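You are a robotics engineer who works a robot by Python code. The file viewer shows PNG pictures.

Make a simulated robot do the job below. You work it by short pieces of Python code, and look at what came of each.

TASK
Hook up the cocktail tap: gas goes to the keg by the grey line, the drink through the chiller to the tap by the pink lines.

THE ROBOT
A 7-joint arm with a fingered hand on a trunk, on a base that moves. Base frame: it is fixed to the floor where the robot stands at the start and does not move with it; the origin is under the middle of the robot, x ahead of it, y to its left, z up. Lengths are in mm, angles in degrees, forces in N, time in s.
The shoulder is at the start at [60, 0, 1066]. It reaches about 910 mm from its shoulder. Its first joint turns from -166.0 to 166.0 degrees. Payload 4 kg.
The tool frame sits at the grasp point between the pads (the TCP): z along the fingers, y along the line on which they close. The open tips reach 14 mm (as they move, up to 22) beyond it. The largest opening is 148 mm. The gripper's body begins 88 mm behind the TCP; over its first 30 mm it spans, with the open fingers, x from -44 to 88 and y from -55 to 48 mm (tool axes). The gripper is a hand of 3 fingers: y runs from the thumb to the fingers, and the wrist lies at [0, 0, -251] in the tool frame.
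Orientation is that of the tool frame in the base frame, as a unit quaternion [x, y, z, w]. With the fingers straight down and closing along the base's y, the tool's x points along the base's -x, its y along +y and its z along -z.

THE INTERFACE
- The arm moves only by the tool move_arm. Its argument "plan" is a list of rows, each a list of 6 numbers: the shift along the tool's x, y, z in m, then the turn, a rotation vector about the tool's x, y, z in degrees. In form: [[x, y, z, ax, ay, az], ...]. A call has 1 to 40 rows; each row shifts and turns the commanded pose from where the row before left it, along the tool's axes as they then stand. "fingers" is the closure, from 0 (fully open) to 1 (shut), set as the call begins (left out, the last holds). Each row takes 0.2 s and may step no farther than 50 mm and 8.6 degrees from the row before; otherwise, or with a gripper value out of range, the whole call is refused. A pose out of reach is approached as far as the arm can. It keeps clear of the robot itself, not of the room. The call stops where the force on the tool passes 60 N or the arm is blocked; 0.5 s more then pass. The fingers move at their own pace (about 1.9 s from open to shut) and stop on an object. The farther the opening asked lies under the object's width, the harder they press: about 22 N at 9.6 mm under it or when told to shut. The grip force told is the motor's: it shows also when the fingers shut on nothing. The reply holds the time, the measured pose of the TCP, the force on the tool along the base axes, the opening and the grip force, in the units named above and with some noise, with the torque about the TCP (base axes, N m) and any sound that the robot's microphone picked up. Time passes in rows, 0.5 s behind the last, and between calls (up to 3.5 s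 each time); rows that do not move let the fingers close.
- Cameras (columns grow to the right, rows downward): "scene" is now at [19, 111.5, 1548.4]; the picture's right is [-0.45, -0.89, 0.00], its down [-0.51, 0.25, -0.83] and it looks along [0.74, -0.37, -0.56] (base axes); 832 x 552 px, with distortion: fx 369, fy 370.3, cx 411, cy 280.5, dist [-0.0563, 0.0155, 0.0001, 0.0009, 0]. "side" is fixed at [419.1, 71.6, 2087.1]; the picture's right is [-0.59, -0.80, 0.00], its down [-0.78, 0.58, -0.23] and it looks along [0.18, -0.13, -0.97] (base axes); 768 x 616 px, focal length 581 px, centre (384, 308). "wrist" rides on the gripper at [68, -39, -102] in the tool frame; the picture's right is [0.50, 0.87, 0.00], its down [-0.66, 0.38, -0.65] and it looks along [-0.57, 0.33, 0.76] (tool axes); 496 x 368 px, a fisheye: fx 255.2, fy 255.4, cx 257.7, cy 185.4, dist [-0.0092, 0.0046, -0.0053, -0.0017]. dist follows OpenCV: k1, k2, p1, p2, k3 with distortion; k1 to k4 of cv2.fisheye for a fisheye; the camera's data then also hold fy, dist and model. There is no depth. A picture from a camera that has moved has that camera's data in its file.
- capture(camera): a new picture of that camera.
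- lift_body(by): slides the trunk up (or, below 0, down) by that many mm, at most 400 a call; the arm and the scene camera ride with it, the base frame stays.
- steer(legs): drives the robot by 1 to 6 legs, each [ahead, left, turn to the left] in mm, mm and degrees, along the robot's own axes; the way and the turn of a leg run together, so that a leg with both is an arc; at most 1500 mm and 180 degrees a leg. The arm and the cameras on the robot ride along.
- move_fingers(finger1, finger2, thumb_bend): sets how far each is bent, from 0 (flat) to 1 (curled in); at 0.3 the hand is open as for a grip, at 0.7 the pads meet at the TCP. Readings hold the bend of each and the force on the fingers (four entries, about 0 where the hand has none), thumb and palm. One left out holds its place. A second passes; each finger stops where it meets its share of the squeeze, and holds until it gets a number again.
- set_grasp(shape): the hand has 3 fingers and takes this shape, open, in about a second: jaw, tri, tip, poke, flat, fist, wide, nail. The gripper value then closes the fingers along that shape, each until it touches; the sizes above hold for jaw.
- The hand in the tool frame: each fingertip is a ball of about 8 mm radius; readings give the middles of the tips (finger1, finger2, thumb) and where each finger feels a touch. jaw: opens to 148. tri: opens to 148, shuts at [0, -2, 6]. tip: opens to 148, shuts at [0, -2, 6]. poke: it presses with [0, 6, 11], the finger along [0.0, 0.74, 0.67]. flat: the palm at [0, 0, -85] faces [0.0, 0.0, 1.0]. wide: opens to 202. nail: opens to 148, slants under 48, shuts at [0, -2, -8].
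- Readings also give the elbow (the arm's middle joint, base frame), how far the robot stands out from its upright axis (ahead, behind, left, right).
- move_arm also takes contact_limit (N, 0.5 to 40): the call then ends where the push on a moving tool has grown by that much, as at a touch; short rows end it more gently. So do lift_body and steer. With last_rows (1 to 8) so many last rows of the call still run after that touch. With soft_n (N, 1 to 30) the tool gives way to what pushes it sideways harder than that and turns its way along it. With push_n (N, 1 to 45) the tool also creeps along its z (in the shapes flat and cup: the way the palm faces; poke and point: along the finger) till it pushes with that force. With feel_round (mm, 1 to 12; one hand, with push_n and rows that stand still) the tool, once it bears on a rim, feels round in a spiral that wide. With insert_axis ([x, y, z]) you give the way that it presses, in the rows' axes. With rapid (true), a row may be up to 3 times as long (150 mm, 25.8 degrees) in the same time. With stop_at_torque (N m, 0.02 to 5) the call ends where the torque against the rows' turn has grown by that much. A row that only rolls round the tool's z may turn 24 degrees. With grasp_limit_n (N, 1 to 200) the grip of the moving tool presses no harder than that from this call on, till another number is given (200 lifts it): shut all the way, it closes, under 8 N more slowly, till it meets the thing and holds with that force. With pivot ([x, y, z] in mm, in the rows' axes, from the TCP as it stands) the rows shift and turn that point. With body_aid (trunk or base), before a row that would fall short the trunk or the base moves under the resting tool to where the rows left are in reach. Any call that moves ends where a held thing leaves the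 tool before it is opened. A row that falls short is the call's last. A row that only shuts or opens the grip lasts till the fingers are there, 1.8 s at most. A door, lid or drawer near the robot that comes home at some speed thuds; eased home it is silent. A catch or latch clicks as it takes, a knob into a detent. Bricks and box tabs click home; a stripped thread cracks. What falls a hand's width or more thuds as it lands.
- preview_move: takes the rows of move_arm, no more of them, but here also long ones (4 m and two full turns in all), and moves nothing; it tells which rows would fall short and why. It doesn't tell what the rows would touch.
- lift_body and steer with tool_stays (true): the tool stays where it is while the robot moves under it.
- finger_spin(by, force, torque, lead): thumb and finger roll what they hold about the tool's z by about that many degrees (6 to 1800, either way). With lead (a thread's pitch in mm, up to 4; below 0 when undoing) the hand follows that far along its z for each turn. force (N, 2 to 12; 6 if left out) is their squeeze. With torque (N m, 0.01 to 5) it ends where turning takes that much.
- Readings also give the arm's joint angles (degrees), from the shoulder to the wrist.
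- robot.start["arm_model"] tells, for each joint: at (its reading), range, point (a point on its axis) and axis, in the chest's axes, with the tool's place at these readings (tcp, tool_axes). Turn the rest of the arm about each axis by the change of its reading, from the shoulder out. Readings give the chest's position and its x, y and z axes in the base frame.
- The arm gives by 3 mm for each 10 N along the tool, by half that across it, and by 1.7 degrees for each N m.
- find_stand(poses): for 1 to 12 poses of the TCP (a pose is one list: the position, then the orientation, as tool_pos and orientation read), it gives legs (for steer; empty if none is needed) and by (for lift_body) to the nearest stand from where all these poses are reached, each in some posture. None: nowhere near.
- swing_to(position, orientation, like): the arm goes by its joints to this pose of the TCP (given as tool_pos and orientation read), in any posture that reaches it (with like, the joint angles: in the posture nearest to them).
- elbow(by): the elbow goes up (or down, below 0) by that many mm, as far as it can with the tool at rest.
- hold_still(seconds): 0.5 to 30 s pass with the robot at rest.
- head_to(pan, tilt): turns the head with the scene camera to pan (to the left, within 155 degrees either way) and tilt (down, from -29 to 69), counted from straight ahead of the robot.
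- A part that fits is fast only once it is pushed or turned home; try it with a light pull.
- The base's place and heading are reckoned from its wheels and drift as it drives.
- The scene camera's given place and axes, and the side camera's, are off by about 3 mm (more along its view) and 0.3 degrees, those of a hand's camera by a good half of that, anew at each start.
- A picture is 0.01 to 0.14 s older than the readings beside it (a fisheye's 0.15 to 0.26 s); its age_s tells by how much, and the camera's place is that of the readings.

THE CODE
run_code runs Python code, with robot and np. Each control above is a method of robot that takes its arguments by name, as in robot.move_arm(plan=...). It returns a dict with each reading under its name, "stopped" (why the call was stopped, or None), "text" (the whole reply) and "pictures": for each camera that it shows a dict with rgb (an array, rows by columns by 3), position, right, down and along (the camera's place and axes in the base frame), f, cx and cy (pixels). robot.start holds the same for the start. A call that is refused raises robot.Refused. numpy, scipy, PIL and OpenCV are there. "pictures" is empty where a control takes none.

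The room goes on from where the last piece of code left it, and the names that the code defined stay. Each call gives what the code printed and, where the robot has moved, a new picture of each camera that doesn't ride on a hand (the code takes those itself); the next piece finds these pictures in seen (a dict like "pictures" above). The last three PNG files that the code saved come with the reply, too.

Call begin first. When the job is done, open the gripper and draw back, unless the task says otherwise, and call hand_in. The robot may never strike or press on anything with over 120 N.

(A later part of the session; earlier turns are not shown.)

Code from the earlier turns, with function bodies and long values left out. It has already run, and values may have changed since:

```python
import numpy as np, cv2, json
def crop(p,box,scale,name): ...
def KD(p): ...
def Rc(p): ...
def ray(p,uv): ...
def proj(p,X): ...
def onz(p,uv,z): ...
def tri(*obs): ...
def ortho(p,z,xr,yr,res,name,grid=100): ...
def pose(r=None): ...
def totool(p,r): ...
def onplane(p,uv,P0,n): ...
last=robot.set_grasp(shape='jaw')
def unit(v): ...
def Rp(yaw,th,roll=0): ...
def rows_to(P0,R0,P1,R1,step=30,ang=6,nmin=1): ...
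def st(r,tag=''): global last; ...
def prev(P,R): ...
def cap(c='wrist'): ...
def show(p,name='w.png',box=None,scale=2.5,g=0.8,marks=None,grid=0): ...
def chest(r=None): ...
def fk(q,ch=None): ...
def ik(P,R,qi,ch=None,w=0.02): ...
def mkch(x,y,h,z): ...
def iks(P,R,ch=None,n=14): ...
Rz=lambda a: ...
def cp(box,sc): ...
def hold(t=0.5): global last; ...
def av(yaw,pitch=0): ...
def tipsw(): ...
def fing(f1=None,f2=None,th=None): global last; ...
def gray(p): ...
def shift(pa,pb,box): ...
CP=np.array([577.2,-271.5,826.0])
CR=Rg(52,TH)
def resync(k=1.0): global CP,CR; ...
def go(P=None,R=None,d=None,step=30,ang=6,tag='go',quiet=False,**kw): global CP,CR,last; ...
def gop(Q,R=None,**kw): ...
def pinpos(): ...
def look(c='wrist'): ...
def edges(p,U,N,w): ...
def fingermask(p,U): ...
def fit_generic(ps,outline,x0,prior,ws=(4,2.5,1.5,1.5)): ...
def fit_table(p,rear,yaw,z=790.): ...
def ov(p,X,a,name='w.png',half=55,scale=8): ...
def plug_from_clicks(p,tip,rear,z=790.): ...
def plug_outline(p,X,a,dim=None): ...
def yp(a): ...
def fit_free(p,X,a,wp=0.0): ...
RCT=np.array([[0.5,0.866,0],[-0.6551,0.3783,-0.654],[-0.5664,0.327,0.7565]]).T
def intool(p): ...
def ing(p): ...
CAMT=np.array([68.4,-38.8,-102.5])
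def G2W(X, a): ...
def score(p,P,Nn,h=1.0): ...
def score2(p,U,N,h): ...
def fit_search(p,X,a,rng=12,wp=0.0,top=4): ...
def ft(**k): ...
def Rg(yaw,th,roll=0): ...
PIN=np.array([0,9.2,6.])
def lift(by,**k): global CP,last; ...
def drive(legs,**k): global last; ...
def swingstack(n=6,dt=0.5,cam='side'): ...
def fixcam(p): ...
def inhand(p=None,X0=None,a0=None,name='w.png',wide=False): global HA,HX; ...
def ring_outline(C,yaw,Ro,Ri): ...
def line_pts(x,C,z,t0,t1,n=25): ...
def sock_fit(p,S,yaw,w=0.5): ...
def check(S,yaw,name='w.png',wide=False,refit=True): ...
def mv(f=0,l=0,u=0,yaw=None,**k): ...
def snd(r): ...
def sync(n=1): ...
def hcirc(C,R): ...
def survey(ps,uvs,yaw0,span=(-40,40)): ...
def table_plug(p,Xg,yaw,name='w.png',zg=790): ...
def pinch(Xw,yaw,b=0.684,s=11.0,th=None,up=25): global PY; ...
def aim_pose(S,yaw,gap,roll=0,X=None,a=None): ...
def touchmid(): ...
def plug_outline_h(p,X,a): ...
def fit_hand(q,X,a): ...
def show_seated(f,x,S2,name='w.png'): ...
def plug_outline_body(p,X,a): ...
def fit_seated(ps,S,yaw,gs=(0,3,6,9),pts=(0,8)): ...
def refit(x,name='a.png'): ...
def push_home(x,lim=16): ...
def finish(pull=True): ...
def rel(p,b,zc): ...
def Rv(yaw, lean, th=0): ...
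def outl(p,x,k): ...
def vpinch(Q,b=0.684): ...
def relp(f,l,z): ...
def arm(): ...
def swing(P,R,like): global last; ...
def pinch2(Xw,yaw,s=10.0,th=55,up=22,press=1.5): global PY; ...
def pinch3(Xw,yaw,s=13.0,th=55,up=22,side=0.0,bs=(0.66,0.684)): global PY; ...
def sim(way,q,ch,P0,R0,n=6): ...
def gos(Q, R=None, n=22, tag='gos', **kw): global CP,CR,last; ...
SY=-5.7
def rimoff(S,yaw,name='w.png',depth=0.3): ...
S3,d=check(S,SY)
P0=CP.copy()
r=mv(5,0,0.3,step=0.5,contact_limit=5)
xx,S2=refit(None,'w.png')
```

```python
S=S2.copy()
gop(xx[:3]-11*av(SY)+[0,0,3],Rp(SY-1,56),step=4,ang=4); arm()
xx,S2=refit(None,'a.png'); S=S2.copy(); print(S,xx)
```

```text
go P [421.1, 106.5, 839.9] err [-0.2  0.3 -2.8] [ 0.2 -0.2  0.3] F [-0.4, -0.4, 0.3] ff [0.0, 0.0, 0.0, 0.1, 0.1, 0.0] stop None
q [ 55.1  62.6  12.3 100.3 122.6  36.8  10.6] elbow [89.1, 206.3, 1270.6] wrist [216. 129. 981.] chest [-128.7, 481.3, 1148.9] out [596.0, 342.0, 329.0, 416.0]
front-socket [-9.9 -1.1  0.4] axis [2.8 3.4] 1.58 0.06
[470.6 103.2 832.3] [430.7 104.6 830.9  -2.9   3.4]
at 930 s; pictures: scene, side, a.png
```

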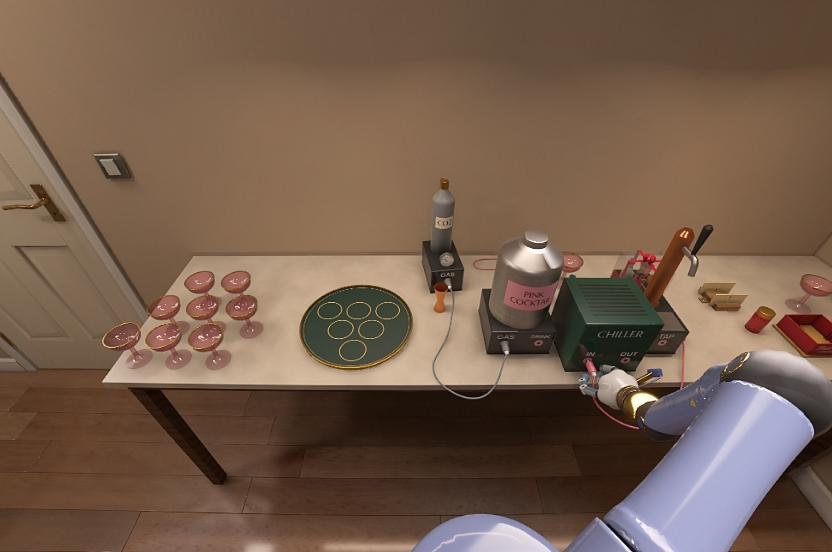

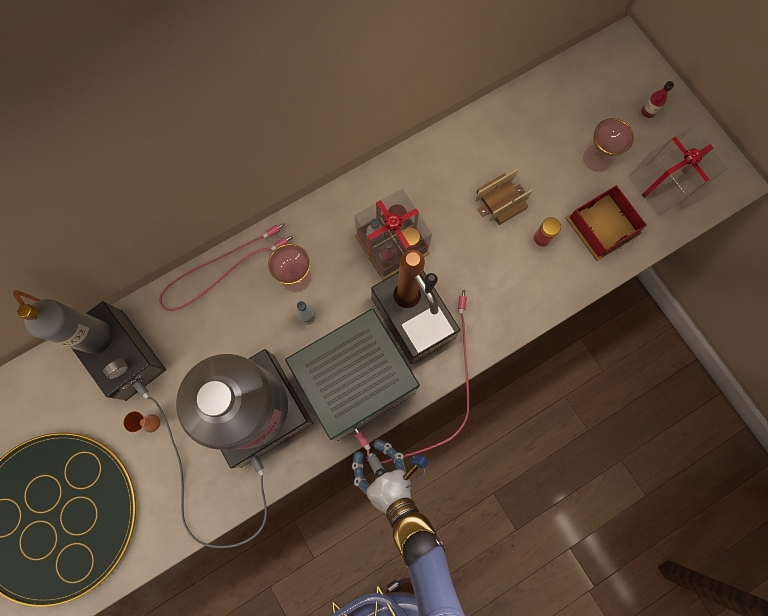

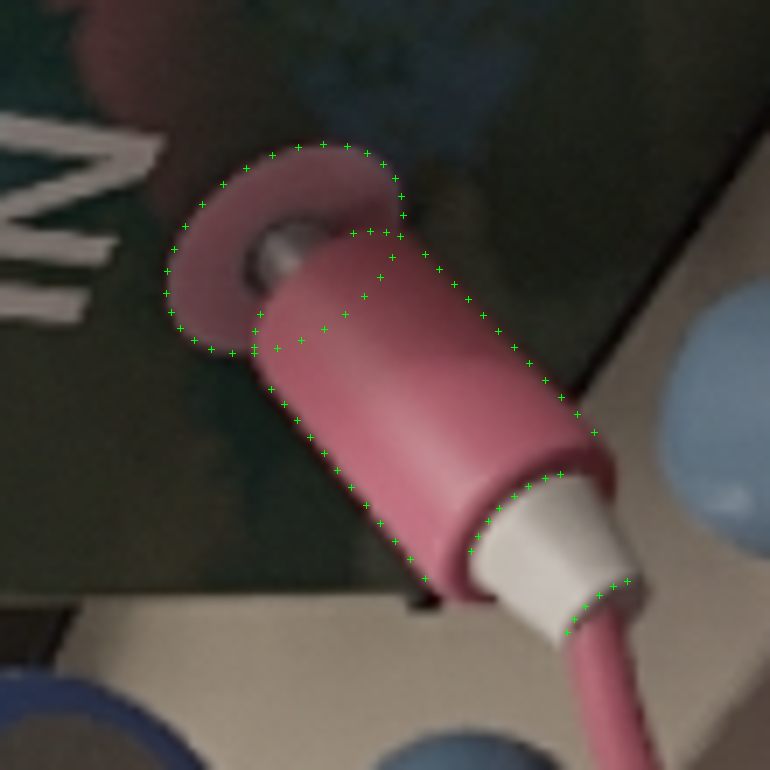

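```python
push_home(np.array([430.7,105.7,831.0]),lim=14)
```

```text
fing [0.69, 0.69, 1.0] [[9.0, 2.6, 6.6], [-8.8, 4.0, 6.8], [-0.5, 27.4, -40.8]] ff [9.2, 8.5, 0.0, 0.0, 0.0, 0.0] grip 8.3 F [-1.7, 0.8, -0.7]
[[5.3, 7.3, 14.9], [-5.3, 7.1, 15.1], None]
go P [424.3, 107.1, 842.6] err [-12.5   2.   -1.9] [0.4 0.2 0.5] F [-3.4, 2.9, -0.4] ff [6.9, 9.2, 0.0, 0.0, 0.0, 0.1] stop stopped in row 21: the force on the tool changed by as much as was asked; the commanded pose now lies on the row's line, as far along as the tool got
[ 3.3  0.8 -0.4]
[[8.8, 3.6, 6.3], [-8.9, 4.7, 6.2], [-0.5, 27.4, -40.8]] [[5.4, 5.9, 14.5], [-5.9, 6.9, 14.0], None]
[-3.5, 1.9, 0.1]
at 938 s; pictures: scene, side, w.png
```

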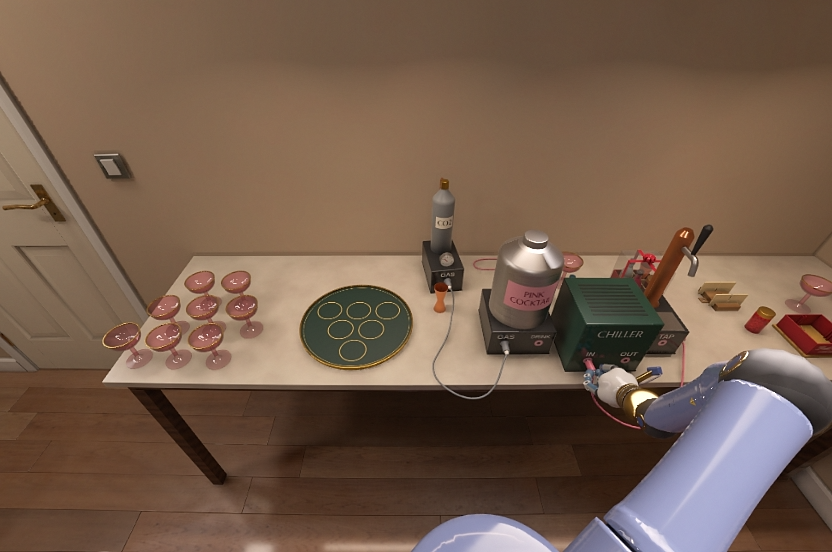

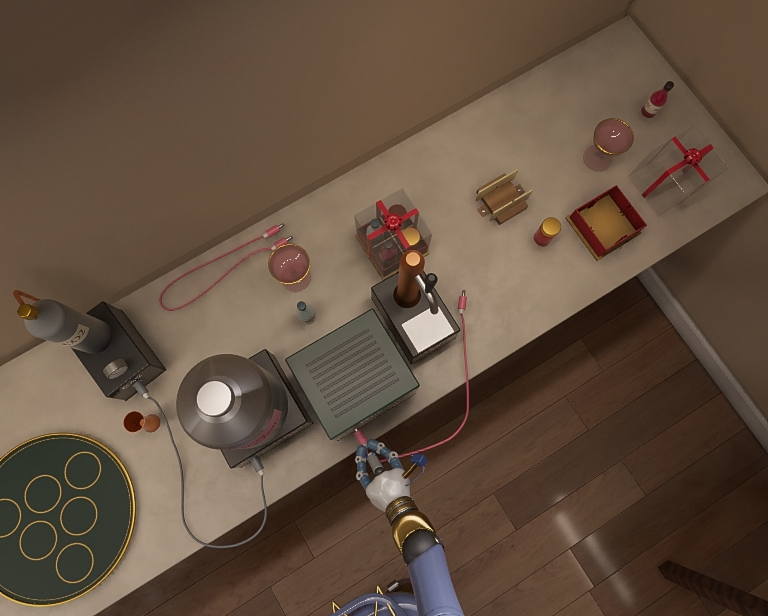

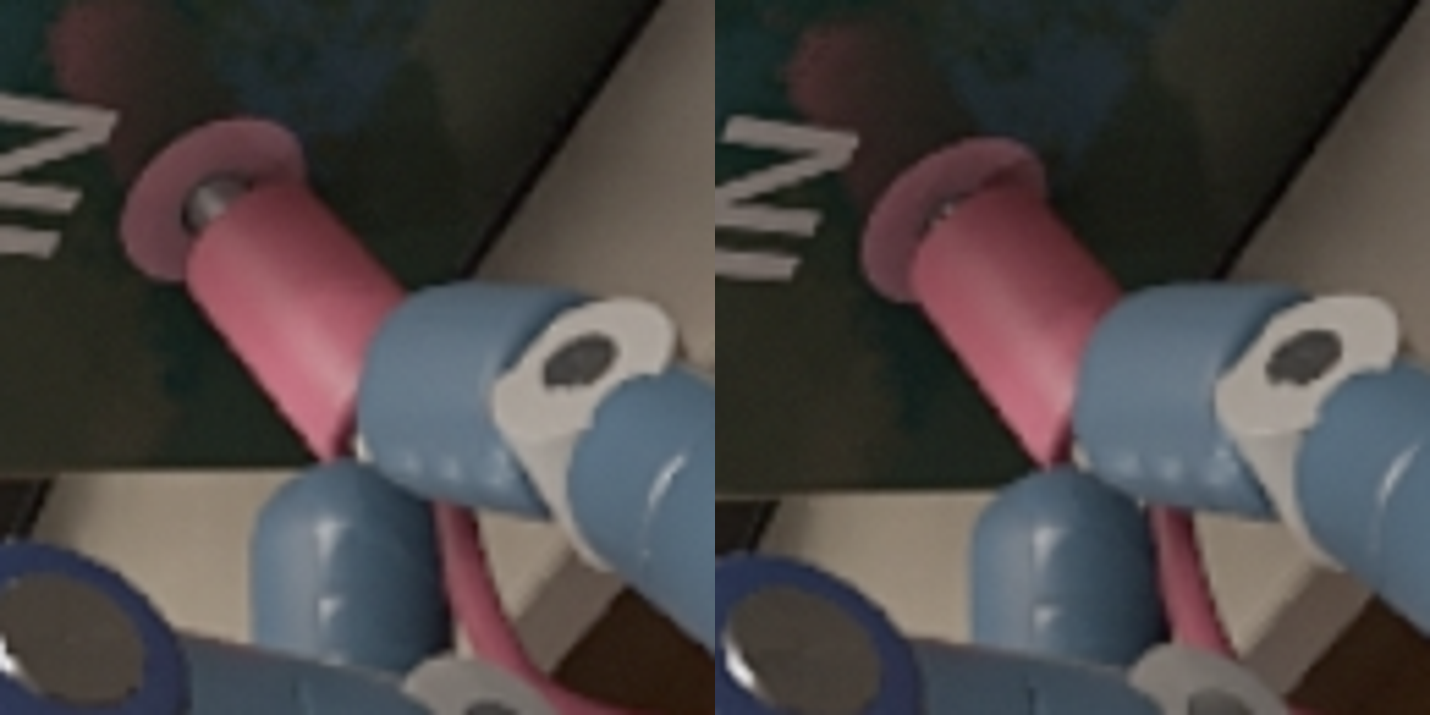

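```python
P0=CP.copy()
mv(0,1.0,0.3,step=0.5); print(np.array(last['force'])@Rz(SY))
r=mv(18,0,1.5,step=0.6,contact_limit=20); print((CP-P0)@Rz(SY),np.array(last['force'])@Rz(SY)); snd(r); print(last['fingertips'],last.get('touch'))
p=look(); snd(last); show(p,'w.png',box=(190,80,320,210),scale=6)
```

```text
go P [424.8, 108.3, 842.9] err [0.4 0.2 0. ] [-0.2 -0.4 -0.1] F [-3.2, 0.5, -0.7] ff [8.9, 9.5, 0.0, 0.0, 0.0, 0.0] stop None
[-3.2  0.2 -0.7]
go P [431.9, 107.2, 844.1] err [-10.4   0.9  -0.3] [ 0.2  0.4 -0.1] F [-7.4, 2.4, 0.1] ff [6.9, 10.1, 0.1, 0.0, 0.0, 0.0] stop stopped in row 28: the force on the tool changed by as much as was asked; the commanded pose now lies on the row's line, as far along as the tool got
[7.6 0.9 1.5] [-7.6  1.7  0.1]
SOUND ['heard: snap']
[[8.8, 3.2, 5.2], [-8.5, 3.6, 7.3], [0.2, 28.1, -38.7]] [[4.7, 5.9, 15.5], [-7.4, 4.4, 15.2], None]
at 945 s; pictures: scene, side, w.png
```

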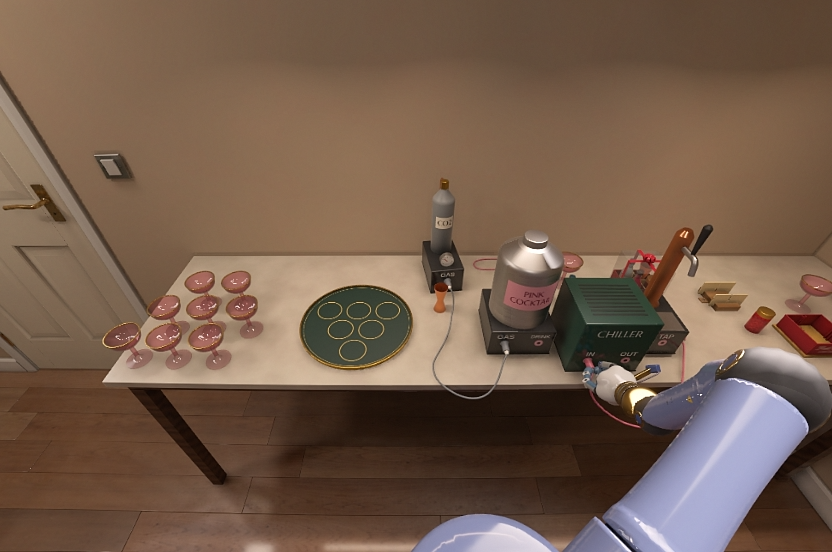

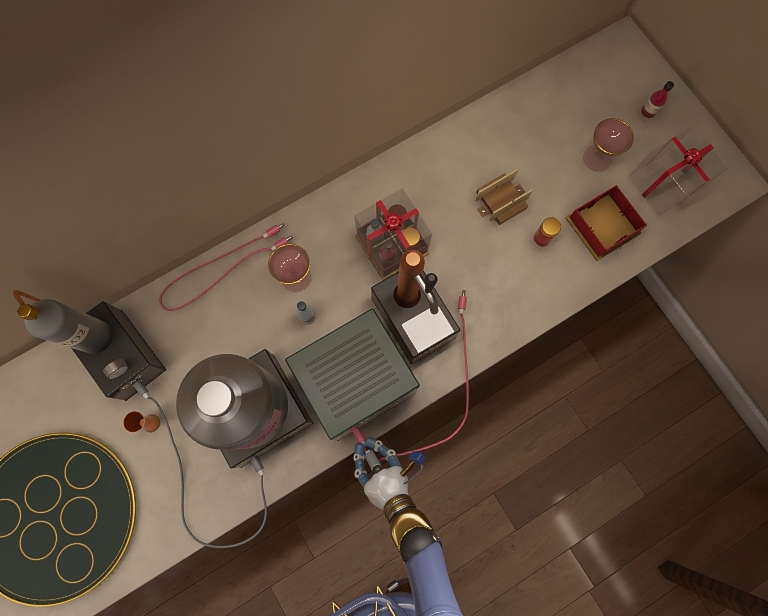

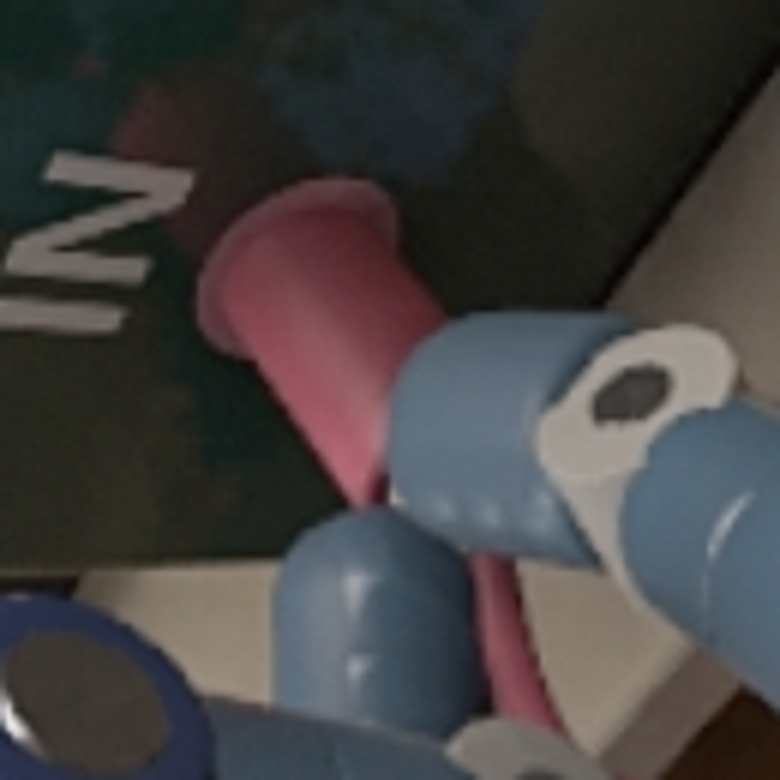

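```python
xx,S2=finish(); S_IN=S2.copy(); print(S2)
```

```text
go P [430.2, 107.1, 843.6] err [ 4.3 -0.7 -0.5] [-0.6 -1.1 -0.1] F [1.7, -1.0, -2.4] ff [7.9, 7.5, 0.0, 0.0, 0.0, 0.1] stop None
relaxed [1.7, -1.0, -2.4]
fing [0.6, 0.6, 1.0] [[23.4, 12.3, 5.7], [-23.2, 12.6, 5.2], [0.6, 27.8, -38.0]] ff [0.1, 0.1, 0.0, 0.1, 0.0, 0.1] grip 0.0 F [0.4, 0.4, -0.4]
fing [0.66, 0.65, 0.99] [[14.1, 9.3, 6.1], [-15.1, 7.9, 7.4], [0.6, 27.8, -38.0]] ff [4.7, 6.2, 0.1, 0.0, 0.0, 0.1] grip 5.5 F [-2.4, 1.5, 0.0]
go P [442.0, 105.8, 841.8] err [-0.5  0.9 -2.1] [-0.   0.   0.1] F [2.1, -0.4, -0.2] ff [4.9, 5.1, 0.0, 0.1, 0.0, 0.1] stop None
pull [ 1.3 -0.5  0.1] before [-2.5  1.3  0. ]
fing [0.6, 0.6, 1.0] [[22.6, 13.3, 6.1], [-23.4, 13.3, 6.8], [0.6, 27.8, -38.0]] ff [0.0, 0.1, 0.1, 0.1, 0.1, 0.1] grip 0.1 F [-0.2, 0.4, 0.0]
front-socket [-0.1 -0.2  0.6] axis [ 0.7 -0.8] 1.5 0.03
[470.7 102.8 831.8]
at 960 s; pictures: scene, side, w.png
```

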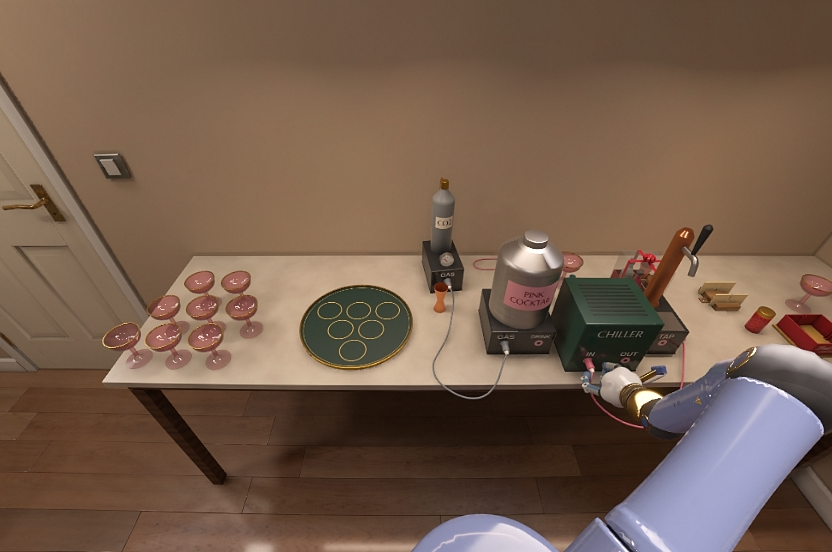

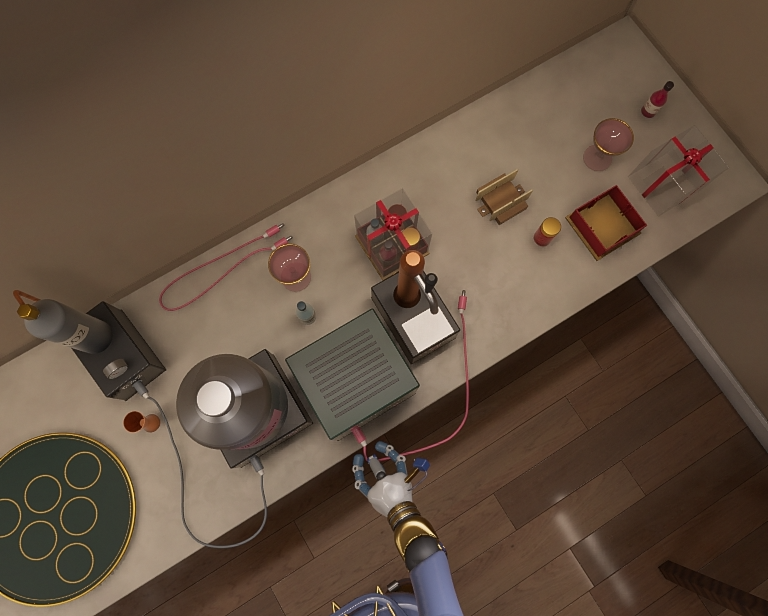

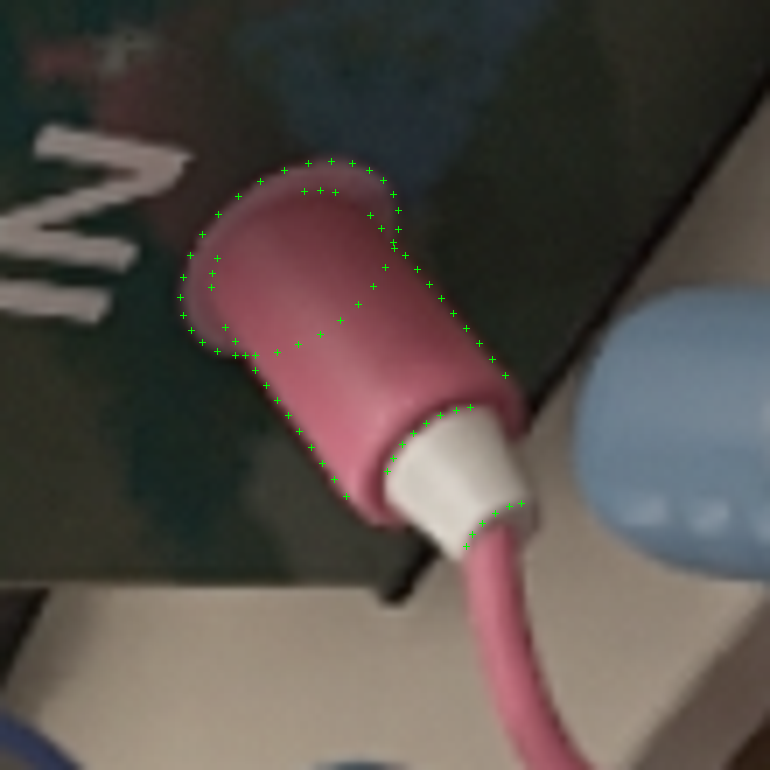

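```python
mv(-70,0,110,step=15)
sc_,sd_=cap('scene'),cap('side')
show(sc_,'a.png',box=(630,210,750,370),scale=5.5,grid=10)
show(sd_,'b.png',box=(360,235,490,375),scale=6.3,grid=10)
```

```text
go P [348.9, 113.4, 966.7] err [ 0.4 -1.  -0.7] [-0.  0.  0.] F [0.1, 0.5, 0.0] ff [0.1, 0.0, 0.0, 0.1, 0.0, 0.1] stop None
at 962 s; pictures: scene, side, a.png, b.png
```

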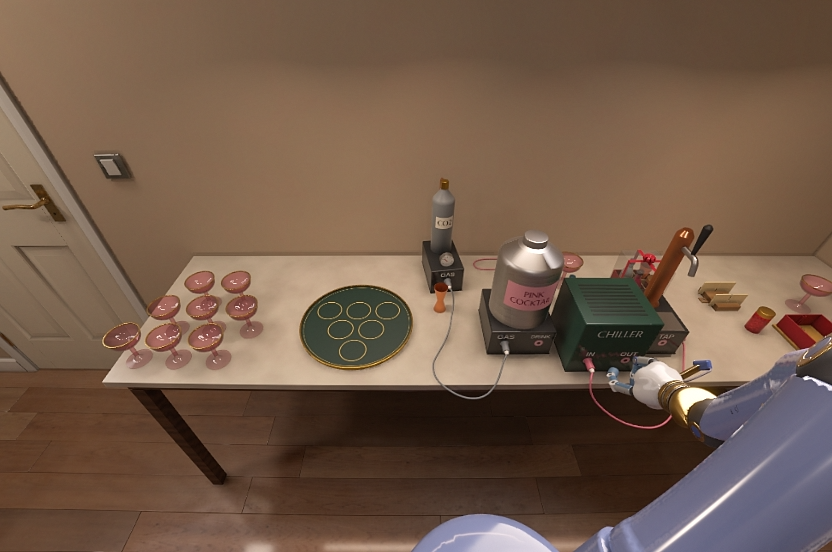

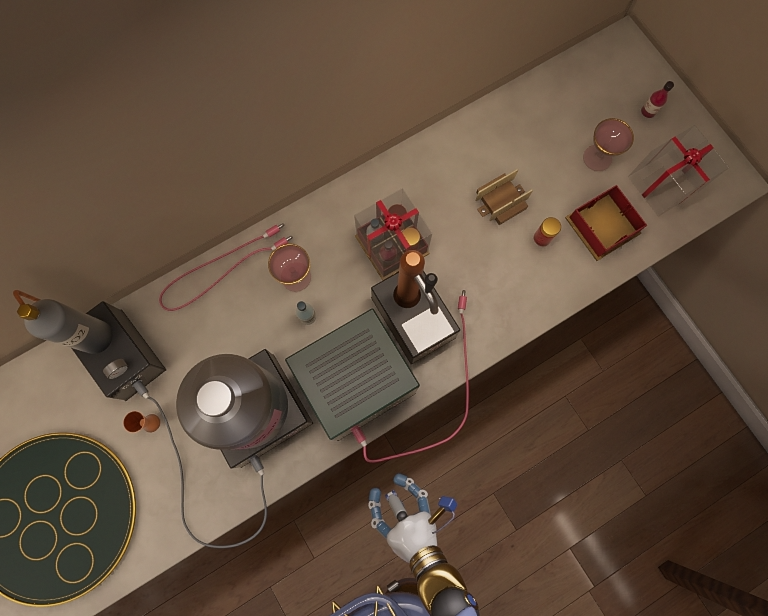

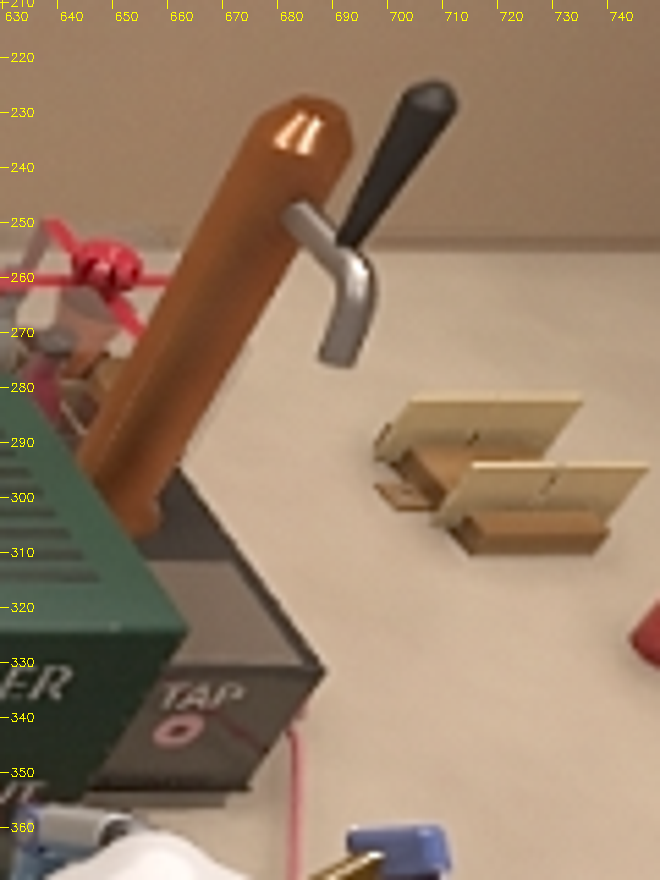

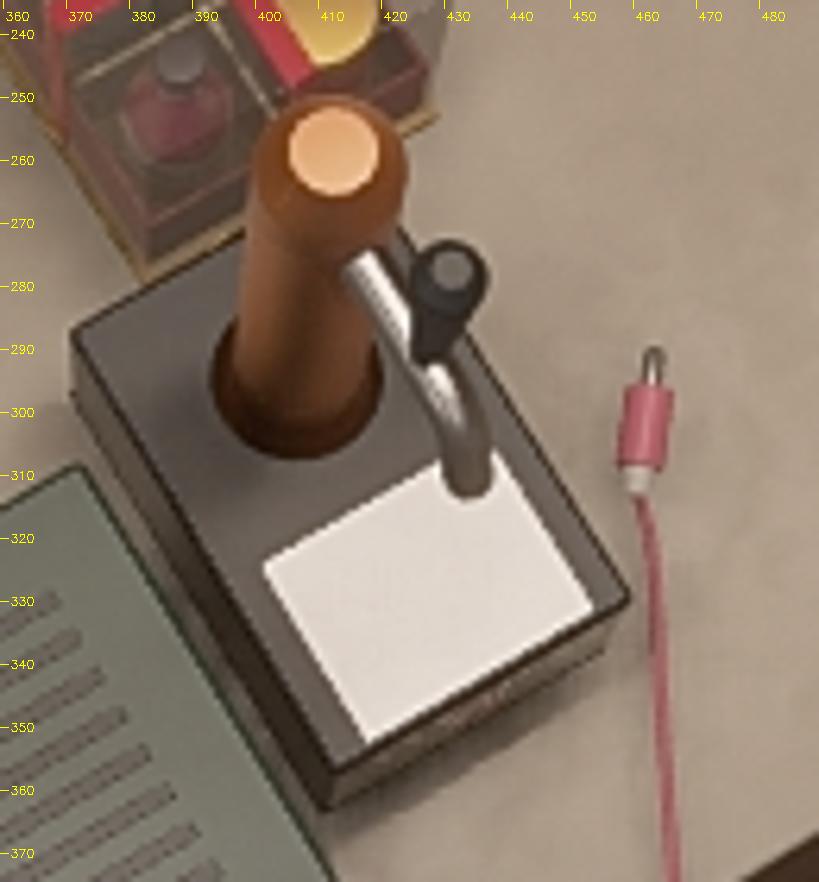

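```python
ca=cp((630,210,750,370),5.5); cb=cp((360,235,490,375),6.3)
for nm,u,v in [('spout',ca(337,360),cb(467,480)),('bend',ca(352,268),cb(448,400)),('handle top',ca(430,95),cb(452,270)),('tower top',ca(305,110),cb(333,152)),('base FR top',ca(325,672),cb(630,598))]:
    print(nm,*tri((sc_,u),(sd_,v)))
for v in [cb(630,598),cb(335,770),cb(70,332),cb(400,228)]: print('base top',onz(sd_,v,868))
T=onz(sd_,cb(655,347),790); B=onz(sd_,cb(640,467),790); print(T,B,yp(unit(T-B)))
```

```text
spout [ 553.5 -145.6 1044.3] [3.6 3.6]
bend [ 570.8 -146.5 1083.8] [2.3 2.3]
handle top [ 585.2 -150.7 1167.1] [2.4 2.4]
tower top [ 640.7 -154.3 1123.5] [0.8 0.8]
base FR top [ 511.  -200.6  871.4] [3.5 3.5]
base top [ 514.  -199.1  868. ]
base top [526.5 -83.2 868. ]
base top [ 702.2 -101.3  868. ]
base top [ 664.4 -215.6  868. ]
[ 588.4 -281.6  790. ] [ 556.1 -249.3  790. ] [-45.   0.]
at 962 s; pictures: none, as the robot has not moved
```

```python
pt_=dict(p); pt_['position']=CAMT.copy(); pt_['right'],pt_['down'],pt_['along']=RCT.T
pw=look()
print('thumb j1',onplane(pt_,(200,197),np.array([11,0,0.]),np.array([1,0,0.])),'j2',onplane(pt_,(282,215),np.array([10,0,0.]),np.array([1,0,0.])))
n1=np.array([0.5,-0.866,0]); 
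print('f1 j1',onplane(pt_,(383,167),11*n1,n1)-11*n1,'j2',onplane(pt_,(330,133),10*n1,n1)-10*n1, last['bend'])
def seg(a,b,r,n=None):
    a,b=np.array(a,float),np.array(b,float); n=n or max(2,int(np.linalg.norm(b-a)/max(r*0.6,5))+1)
    return [np.r_[a+t*(b-a),r] for t in np.linspace(0,1,n)]
def handmodel():
    H={}
    for nm,sx in (('f1',1),('f2',-1)):
        u=np.array([0.866*sx,0.5,0]); P=[38*u+[0,0,-88],54*u+[0,0,-36],39*u+[0,0,-6],22*u+[0,0,6]]
        H[nm]=np.array(seg(P[0],P[1],11)+seg(P[1],P[2],10.5)+seg(P[2],P[3],8.5))
    H['thumb']=np.array(seg((0,-38,-88),(0,-26,-34),11)+seg((0,-26,-34),(0,8,-28),10)+seg((0,8,-28),(0,28,-38),9))
    H['palm']=np.array([[26*np.cos(a),26*np.sin(a),z,23] for a in np.radians(np.arange(0,360,30)) for z in (-106,-120)])
    H['neck']=np.array(seg((0,0,-140),(0,0,-200),40)+seg((0,0,-210),(0,0,-251),56))
    H['cam']=np.array(seg((40,-23,-125),(70,-40,-110),9)+[[74,-43,-110,19]])
    return H
HM=handmodel()
def sdbox(c,h,yaw):
    c=np.array(c,float);h=np.array(h,float);M=Rz(yaw)
    def f(P):
        q=np.abs((P-c)@M)-h; return np.linalg.norm(np.maximum(q,0),axis=1)+np.minimum(q.max(1),0)
    return f
def sdcyl(x,y,r,z0,z1):
    def f(P):
        q=np.stack([np.hypot(P[:,0]-x,P[:,1]-y)-r,np.abs(P[:,2]-(z0+z1)/2)-(z1-z0)/2],1); return np.linalg.norm(np.maximum(q,0),axis=1)+np.minimum(q.max(1),0)
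    return f
def sdcap(a,b,r):
    a,b=np.array(a,float),np.array(b,float)
    def f(P):
        t=np.clip((P-a)@(b-a)/((b-a)@(b-a)),0,1); return np.linalg.norm(P-a-t[:,None]*(b-a),axis=1)-r
    return f
OBS=dict(counter=sdbox((720,0,740),(292,1200,41),-4.8),tapbase=sdbox((608,-150,825),(89,60,45),-5.7),tower=sdcyl(641,-154,24,860,1130),
 spout=sdcap((553,-146,1044),(571,-147,1084),10),spout2=sdcap((571,-147,1084),(630,-153,1090),10),handle=sdcap((584,-149,1090),(585,-151,1165),12),
 chiller=sdbox((566,40,876),(90,102,95),-5.5),kegbase=sdbox((647,255,825),(97,100,45),-5.5),keg=sdcyl(650,257,88,860,1125),
 gift=sdbox((785,-215,842),(68,68,62),-5),glass=sdcyl(843,11,46,781,893),mini=sdcyl(751,43,19,781,897),
 gasbase=sdbox((930,440,825),(92,68,45),-5),gasbottle=sdcyl(950,440,42,860,1200),wall=sdbox((1130,0,1000),(100,1500,1000),-5),
 cards=sdbox((712,-495,808),(50,68,28),0),shaker=sdcyl(580,-510,24,781,870),jigger=sdcyl(760,460,24,781,870))
def clear(P,R,q=None,ch=None,n=4,skip=(),pr=True):
    parts={k:np.c_[v[:,:3]@R.T+P,v[:,3]] for k,v in HM.items()}
    if q is not None:
        pts=fk(q,ch)[2]; parts['fore']=np.array(seg(pts[3],pts[4],58)+seg(pts[4],pts[5],48)); parts['upper']=np.array(seg(pts[1],pts[3],62))
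    out=[]
    for k,v in parts.items():
        for o,f in OBS.items():
            if o in skip or (o=='counter' and k in('f1','f2')): continue
            out.append((float((f(v[:,:3])-v[:,3]).min()),k,o))
    out.sort()
    if pr: print('  ',', '.join(f'{k}-{o} {d:.0f}' for d,k,o in out[:n]))
    return out[0][0]
Q=np.array([566,-259,790.])
for yaw,th,roll in [(-45,20,0),(-40,20,5),(-35,25,5),(-35,32,4),(-45,10,5),(-30,30,5)]:
    R=Rp(yaw,th,roll); print(yaw,th,roll,end=''); clear(Q-R@PIN,R)
```

```text
thumb j1 [ 11.  -27.1 -43.9] j2 [ 10.    5.8 -35.7]
f1 j1 [ 45.   26.  -43.9] j2 [ 35.4  20.4 -12.2] [0.6, 0.6, 1.0]
-45 20 0   f2-tapbase -14, palm-tapbase 0, neck-spout 6, thumb-tapbase 23
-40 20 5   f2-tapbase -12, palm-tapbase 7, thumb-tapbase 28, thumb-counter 31
-35 25 5   f2-tapbase -13, palm-tapbase 3, neck-tapbase 27, thumb-tapbase 29
-35 32 4   f2-tapbase -16, palm-tapbase -8, neck-tapbase 16, thumb-tapbase 26
-45 10 5   f2-tapbase -8, palm-tapbase 18, thumb-tapbase 30, thumb-counter 33
-30 30 5   f2-tapbase -14, palm-tapbase -0, neck-tapbase 22, thumb-counter 29
at 962 s; pictures: scene, side
```

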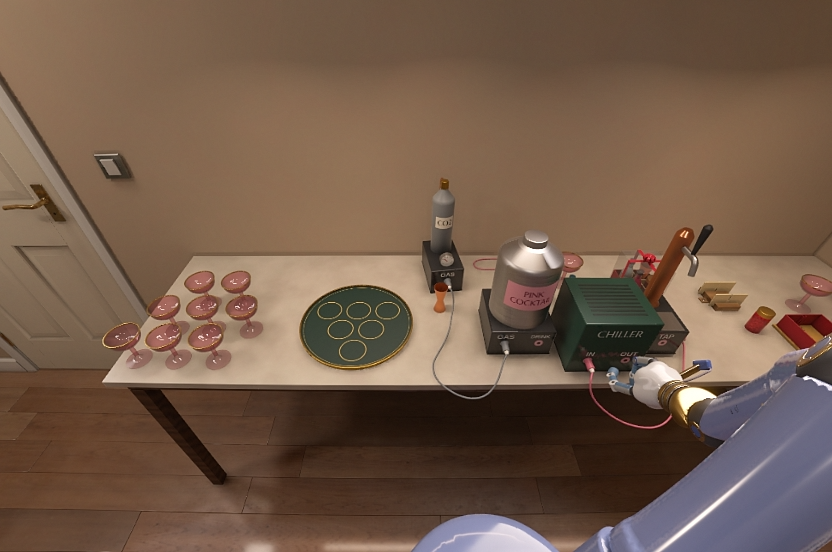

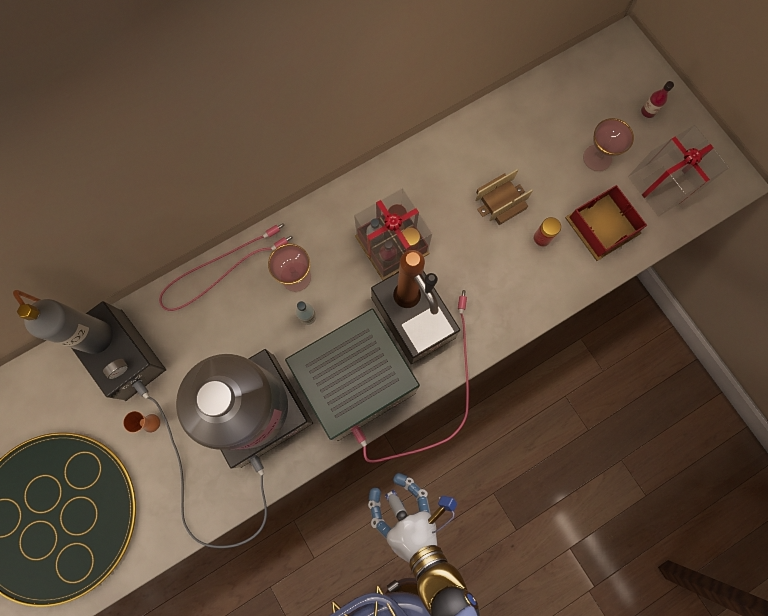

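```python
def handmodel():
    H={}
    for nm,sx in (('f1',1),('f2',-1)):
        u=np.array([0.866*sx,0.5,0]); P=[36*u+[0,0,-88],52*u+[0,0,-44],40*u+[0,0,-12],23*u+[0,0,6]]
        H[nm]=np.array(seg(P[0],P[1],11.5)+seg(P[1],P[2],10.5)+seg(P[2],P[3],8.5))
    H['thumb']=np.array(seg((0,-36,-88),(0,-27,-44),11)+seg((0,-27,-44),(0,6,-35),10)+seg((0,6,-35),(0,28,-38),9))
    H['palm']=np.array([[26*np.cos(a),26*np.sin(a),z,23] for a in np.radians(np.arange(0,360,30)) for z in (-106,-120)])
    H['neck']=np.array(seg((0,0,-140),(0,0,-200),40)+seg((0,0,-210),(0,0,-251),56))
    H['cam']=np.array(seg((40,-23,-125),(70,-40,-110),9)+[[74,-43,-110,19]])
    return H
HM=handmodel()
ch=mkch(-110,-330,-5,1150)
for yaw,th,roll in [(-45,-10,5),(-45,-20,5),(-45,-15,0),(-40,-10,8),(-45,0,8),(135,25,0),(135,30,-5),(125,30,-4)]:
    R=Rp(yaw,th,roll); P=Q-R@PIN
    q,e=ik(P,R,np.array([0,60,0,60,0,40,-100 if yaw<0 else 40.]),ch)
    print(yaw,th,roll,q.round(),round(e,1),end=''); clear(P,R,q,ch)
```

```text
-45 -10 5 [  -3.   82.   11.   38.   -1.   64. -135.] 0.0   f2-tapbase 5, thumb-counter 39, palm-tapbase 39, thumb-tapbase 40
-45 -20 5 [  -3.   94.   11.   13.    6.   83. -139.] 12.9   f2-tapbase 11, thumb-counter 32, thumb-tapbase 45, palm-tapbase 47
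-45 -15 0 [  -6.   94.    8.   13.    3.   83. -134.] 11.8   f2-tapbase 4, palm-tapbase 36, thumb-counter 37, thumb-tapbase 39
-40 -10 8 [  -2.   81.   14.   40.   -1.   62. -141.] 0.0   f2-tapbase 6, thumb-counter 38, palm-tapbase 42, thumb-tapbase 43
-45 0 8 [  -4.   71.   11.   60.   -7.   44. -128.] 0.0   f2-tapbase 1, palm-tapbase 33, thumb-tapbase 36, thumb-counter 40
135 25 0 [-5. 94.  7. 13. 10. 88. 44.] 26.1   cam-tower 15, f1-tapbase 26, cam-tapbase 28, thumb-counter 32
135 30 -5 [-2. 95. 10. 13. 13. 89. 40.] 28.1   f1-tapbase 28, thumb-counter 29, cam-tower 30, cam-tapbase 35
125 30 -4 [-1. 95. 12. 13. 14. 87. 48.] 17.0   thumb-counter 29, f1-tapbase 33, cam-tapbase 36, cam-tower 37
at 962 s; pictures: none, as the robot has not moved
```

```python
way=[([330,250,1020],Rp(20,25)),([320,380,1040],Rp(75,15)),([290,440,1040],Rp(125,15))]
q=np.array(last['joint angles']); sim(way,q,chest(),CP,CR)
for Q_,R_ in way:
    r=gop(Q_,R_,step=30,ang=7,quiet=True)
    if r['stopped']: break
arm()
```

```text
[ 330  250 1020] [ 32.  19.  -3. 115.  38.  39.  91.] 0.0 elbow [  43.  387. 1456.] wrist [ 236.  216. 1257.] d 415.0
[ 320  380 1040] [ 21.  16.   5. 112.  17.  54.  73.] 0.0 elbow [  47.  422. 1463.] wrist [ 305.  324. 1290.] d 428.0
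[ 290  440 1040] [ 19.  16.  14. 113.   7.  62.  41.] 0.0 elbow [  50.  432. 1463.] wrist [ 323.  393. 1290.] d 425.0
q [ 22.8  16.2  18.5 112.9   6.3  62.2  41.9] elbow [47.7, 425.6, 1465.2] wrist [ 323.  392. 1292.] chest [-129.1, 481.7, 1149.3] out [507.0, 342.0, 329.0, 325.0]
at 968 s; pictures: scene, side
```

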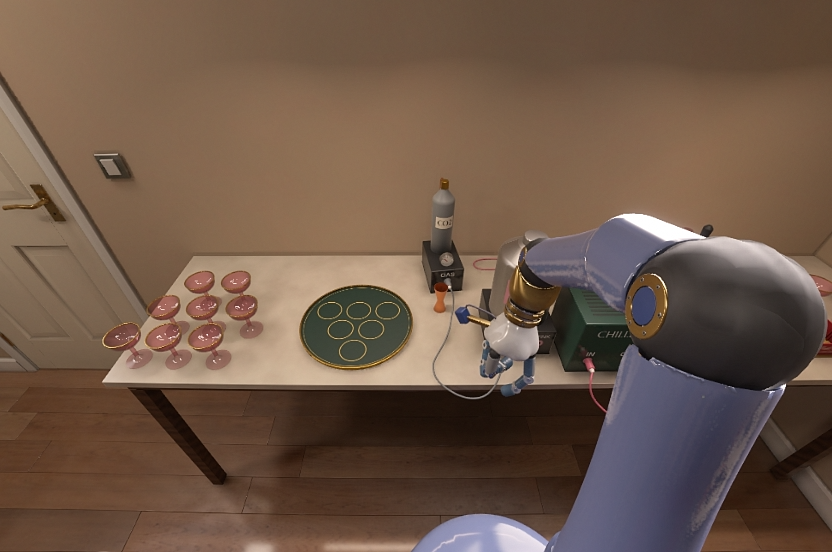

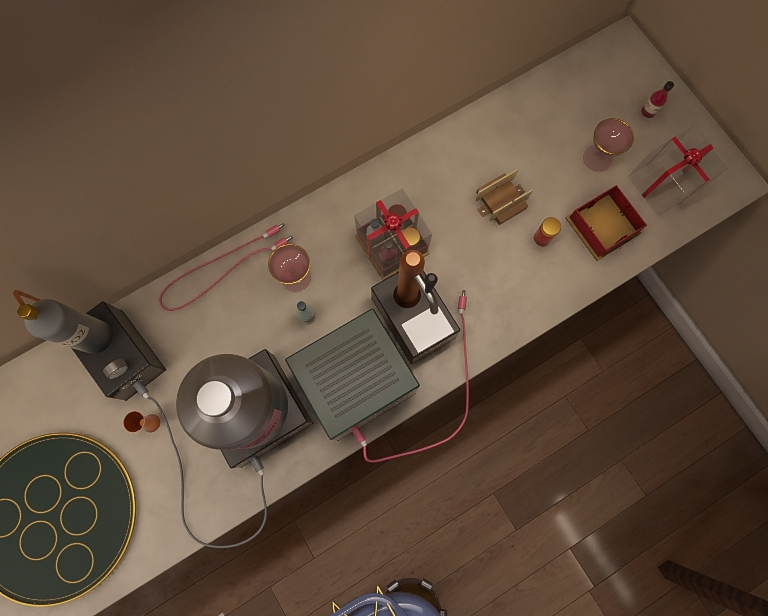

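```python
def goto(x,y,h=None,**k):
    b=last['robot x, y, heading']; d=Rz(-b[2])@np.array([x-b[0],y-b[1],0]); drive([[float(d[0]),float(d[1]),0.0 if h is None else float(h-b[2])]],**k)
goto(-90,-100); goto(0,-330); arm()
R=Rp(128,28,-4); Qh=np.array([575,-300,860.])
q=np.array(last['joint angles']); q2,e=ik(Qh-R@PIN,R,q); print(q2,e); clear(Qh-R@PIN,R,q2)
q2,e=ik(Q-R@PIN,R,q2); print(q2,e); clear(Q-R@PIN,R,q2)
```

```text
base [-89.8, -95.8, -5.8] tool [329.7, -136.6, 1048.4] stop None ff [0.0, 0.0, 0.1, 0.0, 0.0, 0.0]
base [6.0, -331.5, -6.2] tool [420.6, -373.0, 1049.3] stop None ff [0.0, 0.0, 0.1, 0.0, 0.0, 0.1]
q [ 22.8  16.3  18.5 112.9   6.4  62.2  42. ] elbow [182.3, -387.3, 1460.8] wrist [ 457. -428. 1292.] chest [5.5, -332.2, 1149.9] out [507.0, 303.0, 329.0, 287.0]
[10.8 61.6 18.6 73.5  7.  63.6 41.6] 0.0115100621703413
   cam-tower 70, f1-tapbase 72, f1-gift 72, thumb-tapbase 92
[ 6.9 68.8 18.5 73.5  7.2 55.4 42.5] 0.0009056806814102959
   thumb-counter 30, cam-tower 31, f1-tapbase 32, cam-tapbase 35
at 975 s; pictures: scene, side
```

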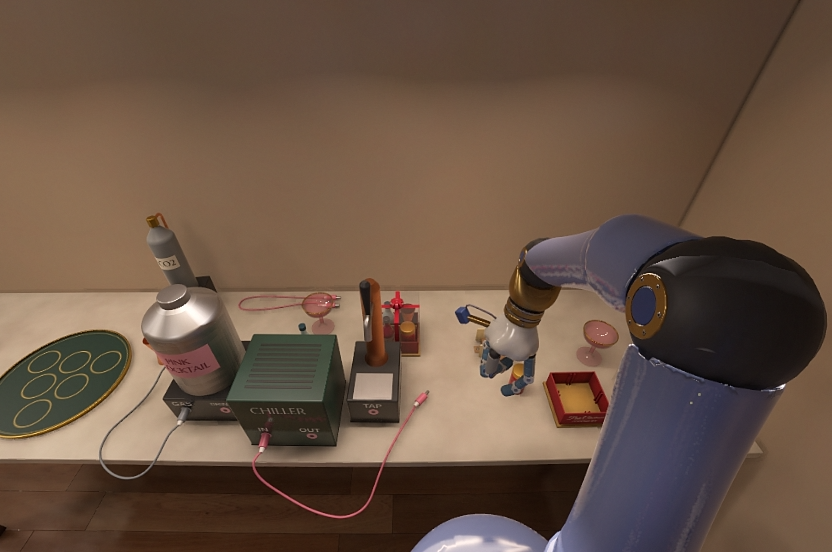

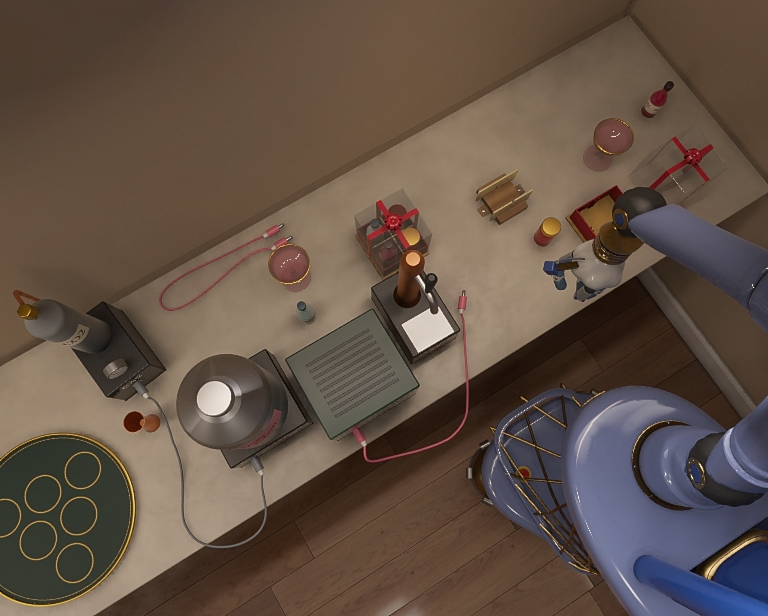

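```python
gop([540,-340,900],Rp(128,24,-4),step=25,quiet=True)
gop([585,-290,825],R,step=10,contact_limit=4); arm()
p=look(); f=fixcam(p)
X2,a2,e2,sc=fit_search(f,np.array([556,-249,790.]),av(-45),rng=24,wp=0.05); print(X2,yp(a2),e2,sc)
show(f,'w.png',scale=2,marks=proj(f,plug_outline(f,X2,a2)[0]),grid=50)
```

```text
go P [580.5, -288.0, 836.0] err [-0.7 -1.8  1.4] [-0.  -0.1  0.1] F [-1.0, 0.2, 0.3] ff [0.1, 0.0, 0.0, 0.0, 0.1, 0.0] stop None
q [ 9.2 66.9 18.1 68.8  6.6 62.6 41.5] elbow [377.4, -411.6, 1252.8] wrist [ 641. -391. 1057.] chest [5.5, -332.2, 1149.9] out [689.0, 303.0, 329.0, 287.0]
[ 548.6 -252.   788.9] [-44.6   3.3] 0.07195037265447773 1.2047679446173385
at 983 s; pictures: scene, side, w.png
```

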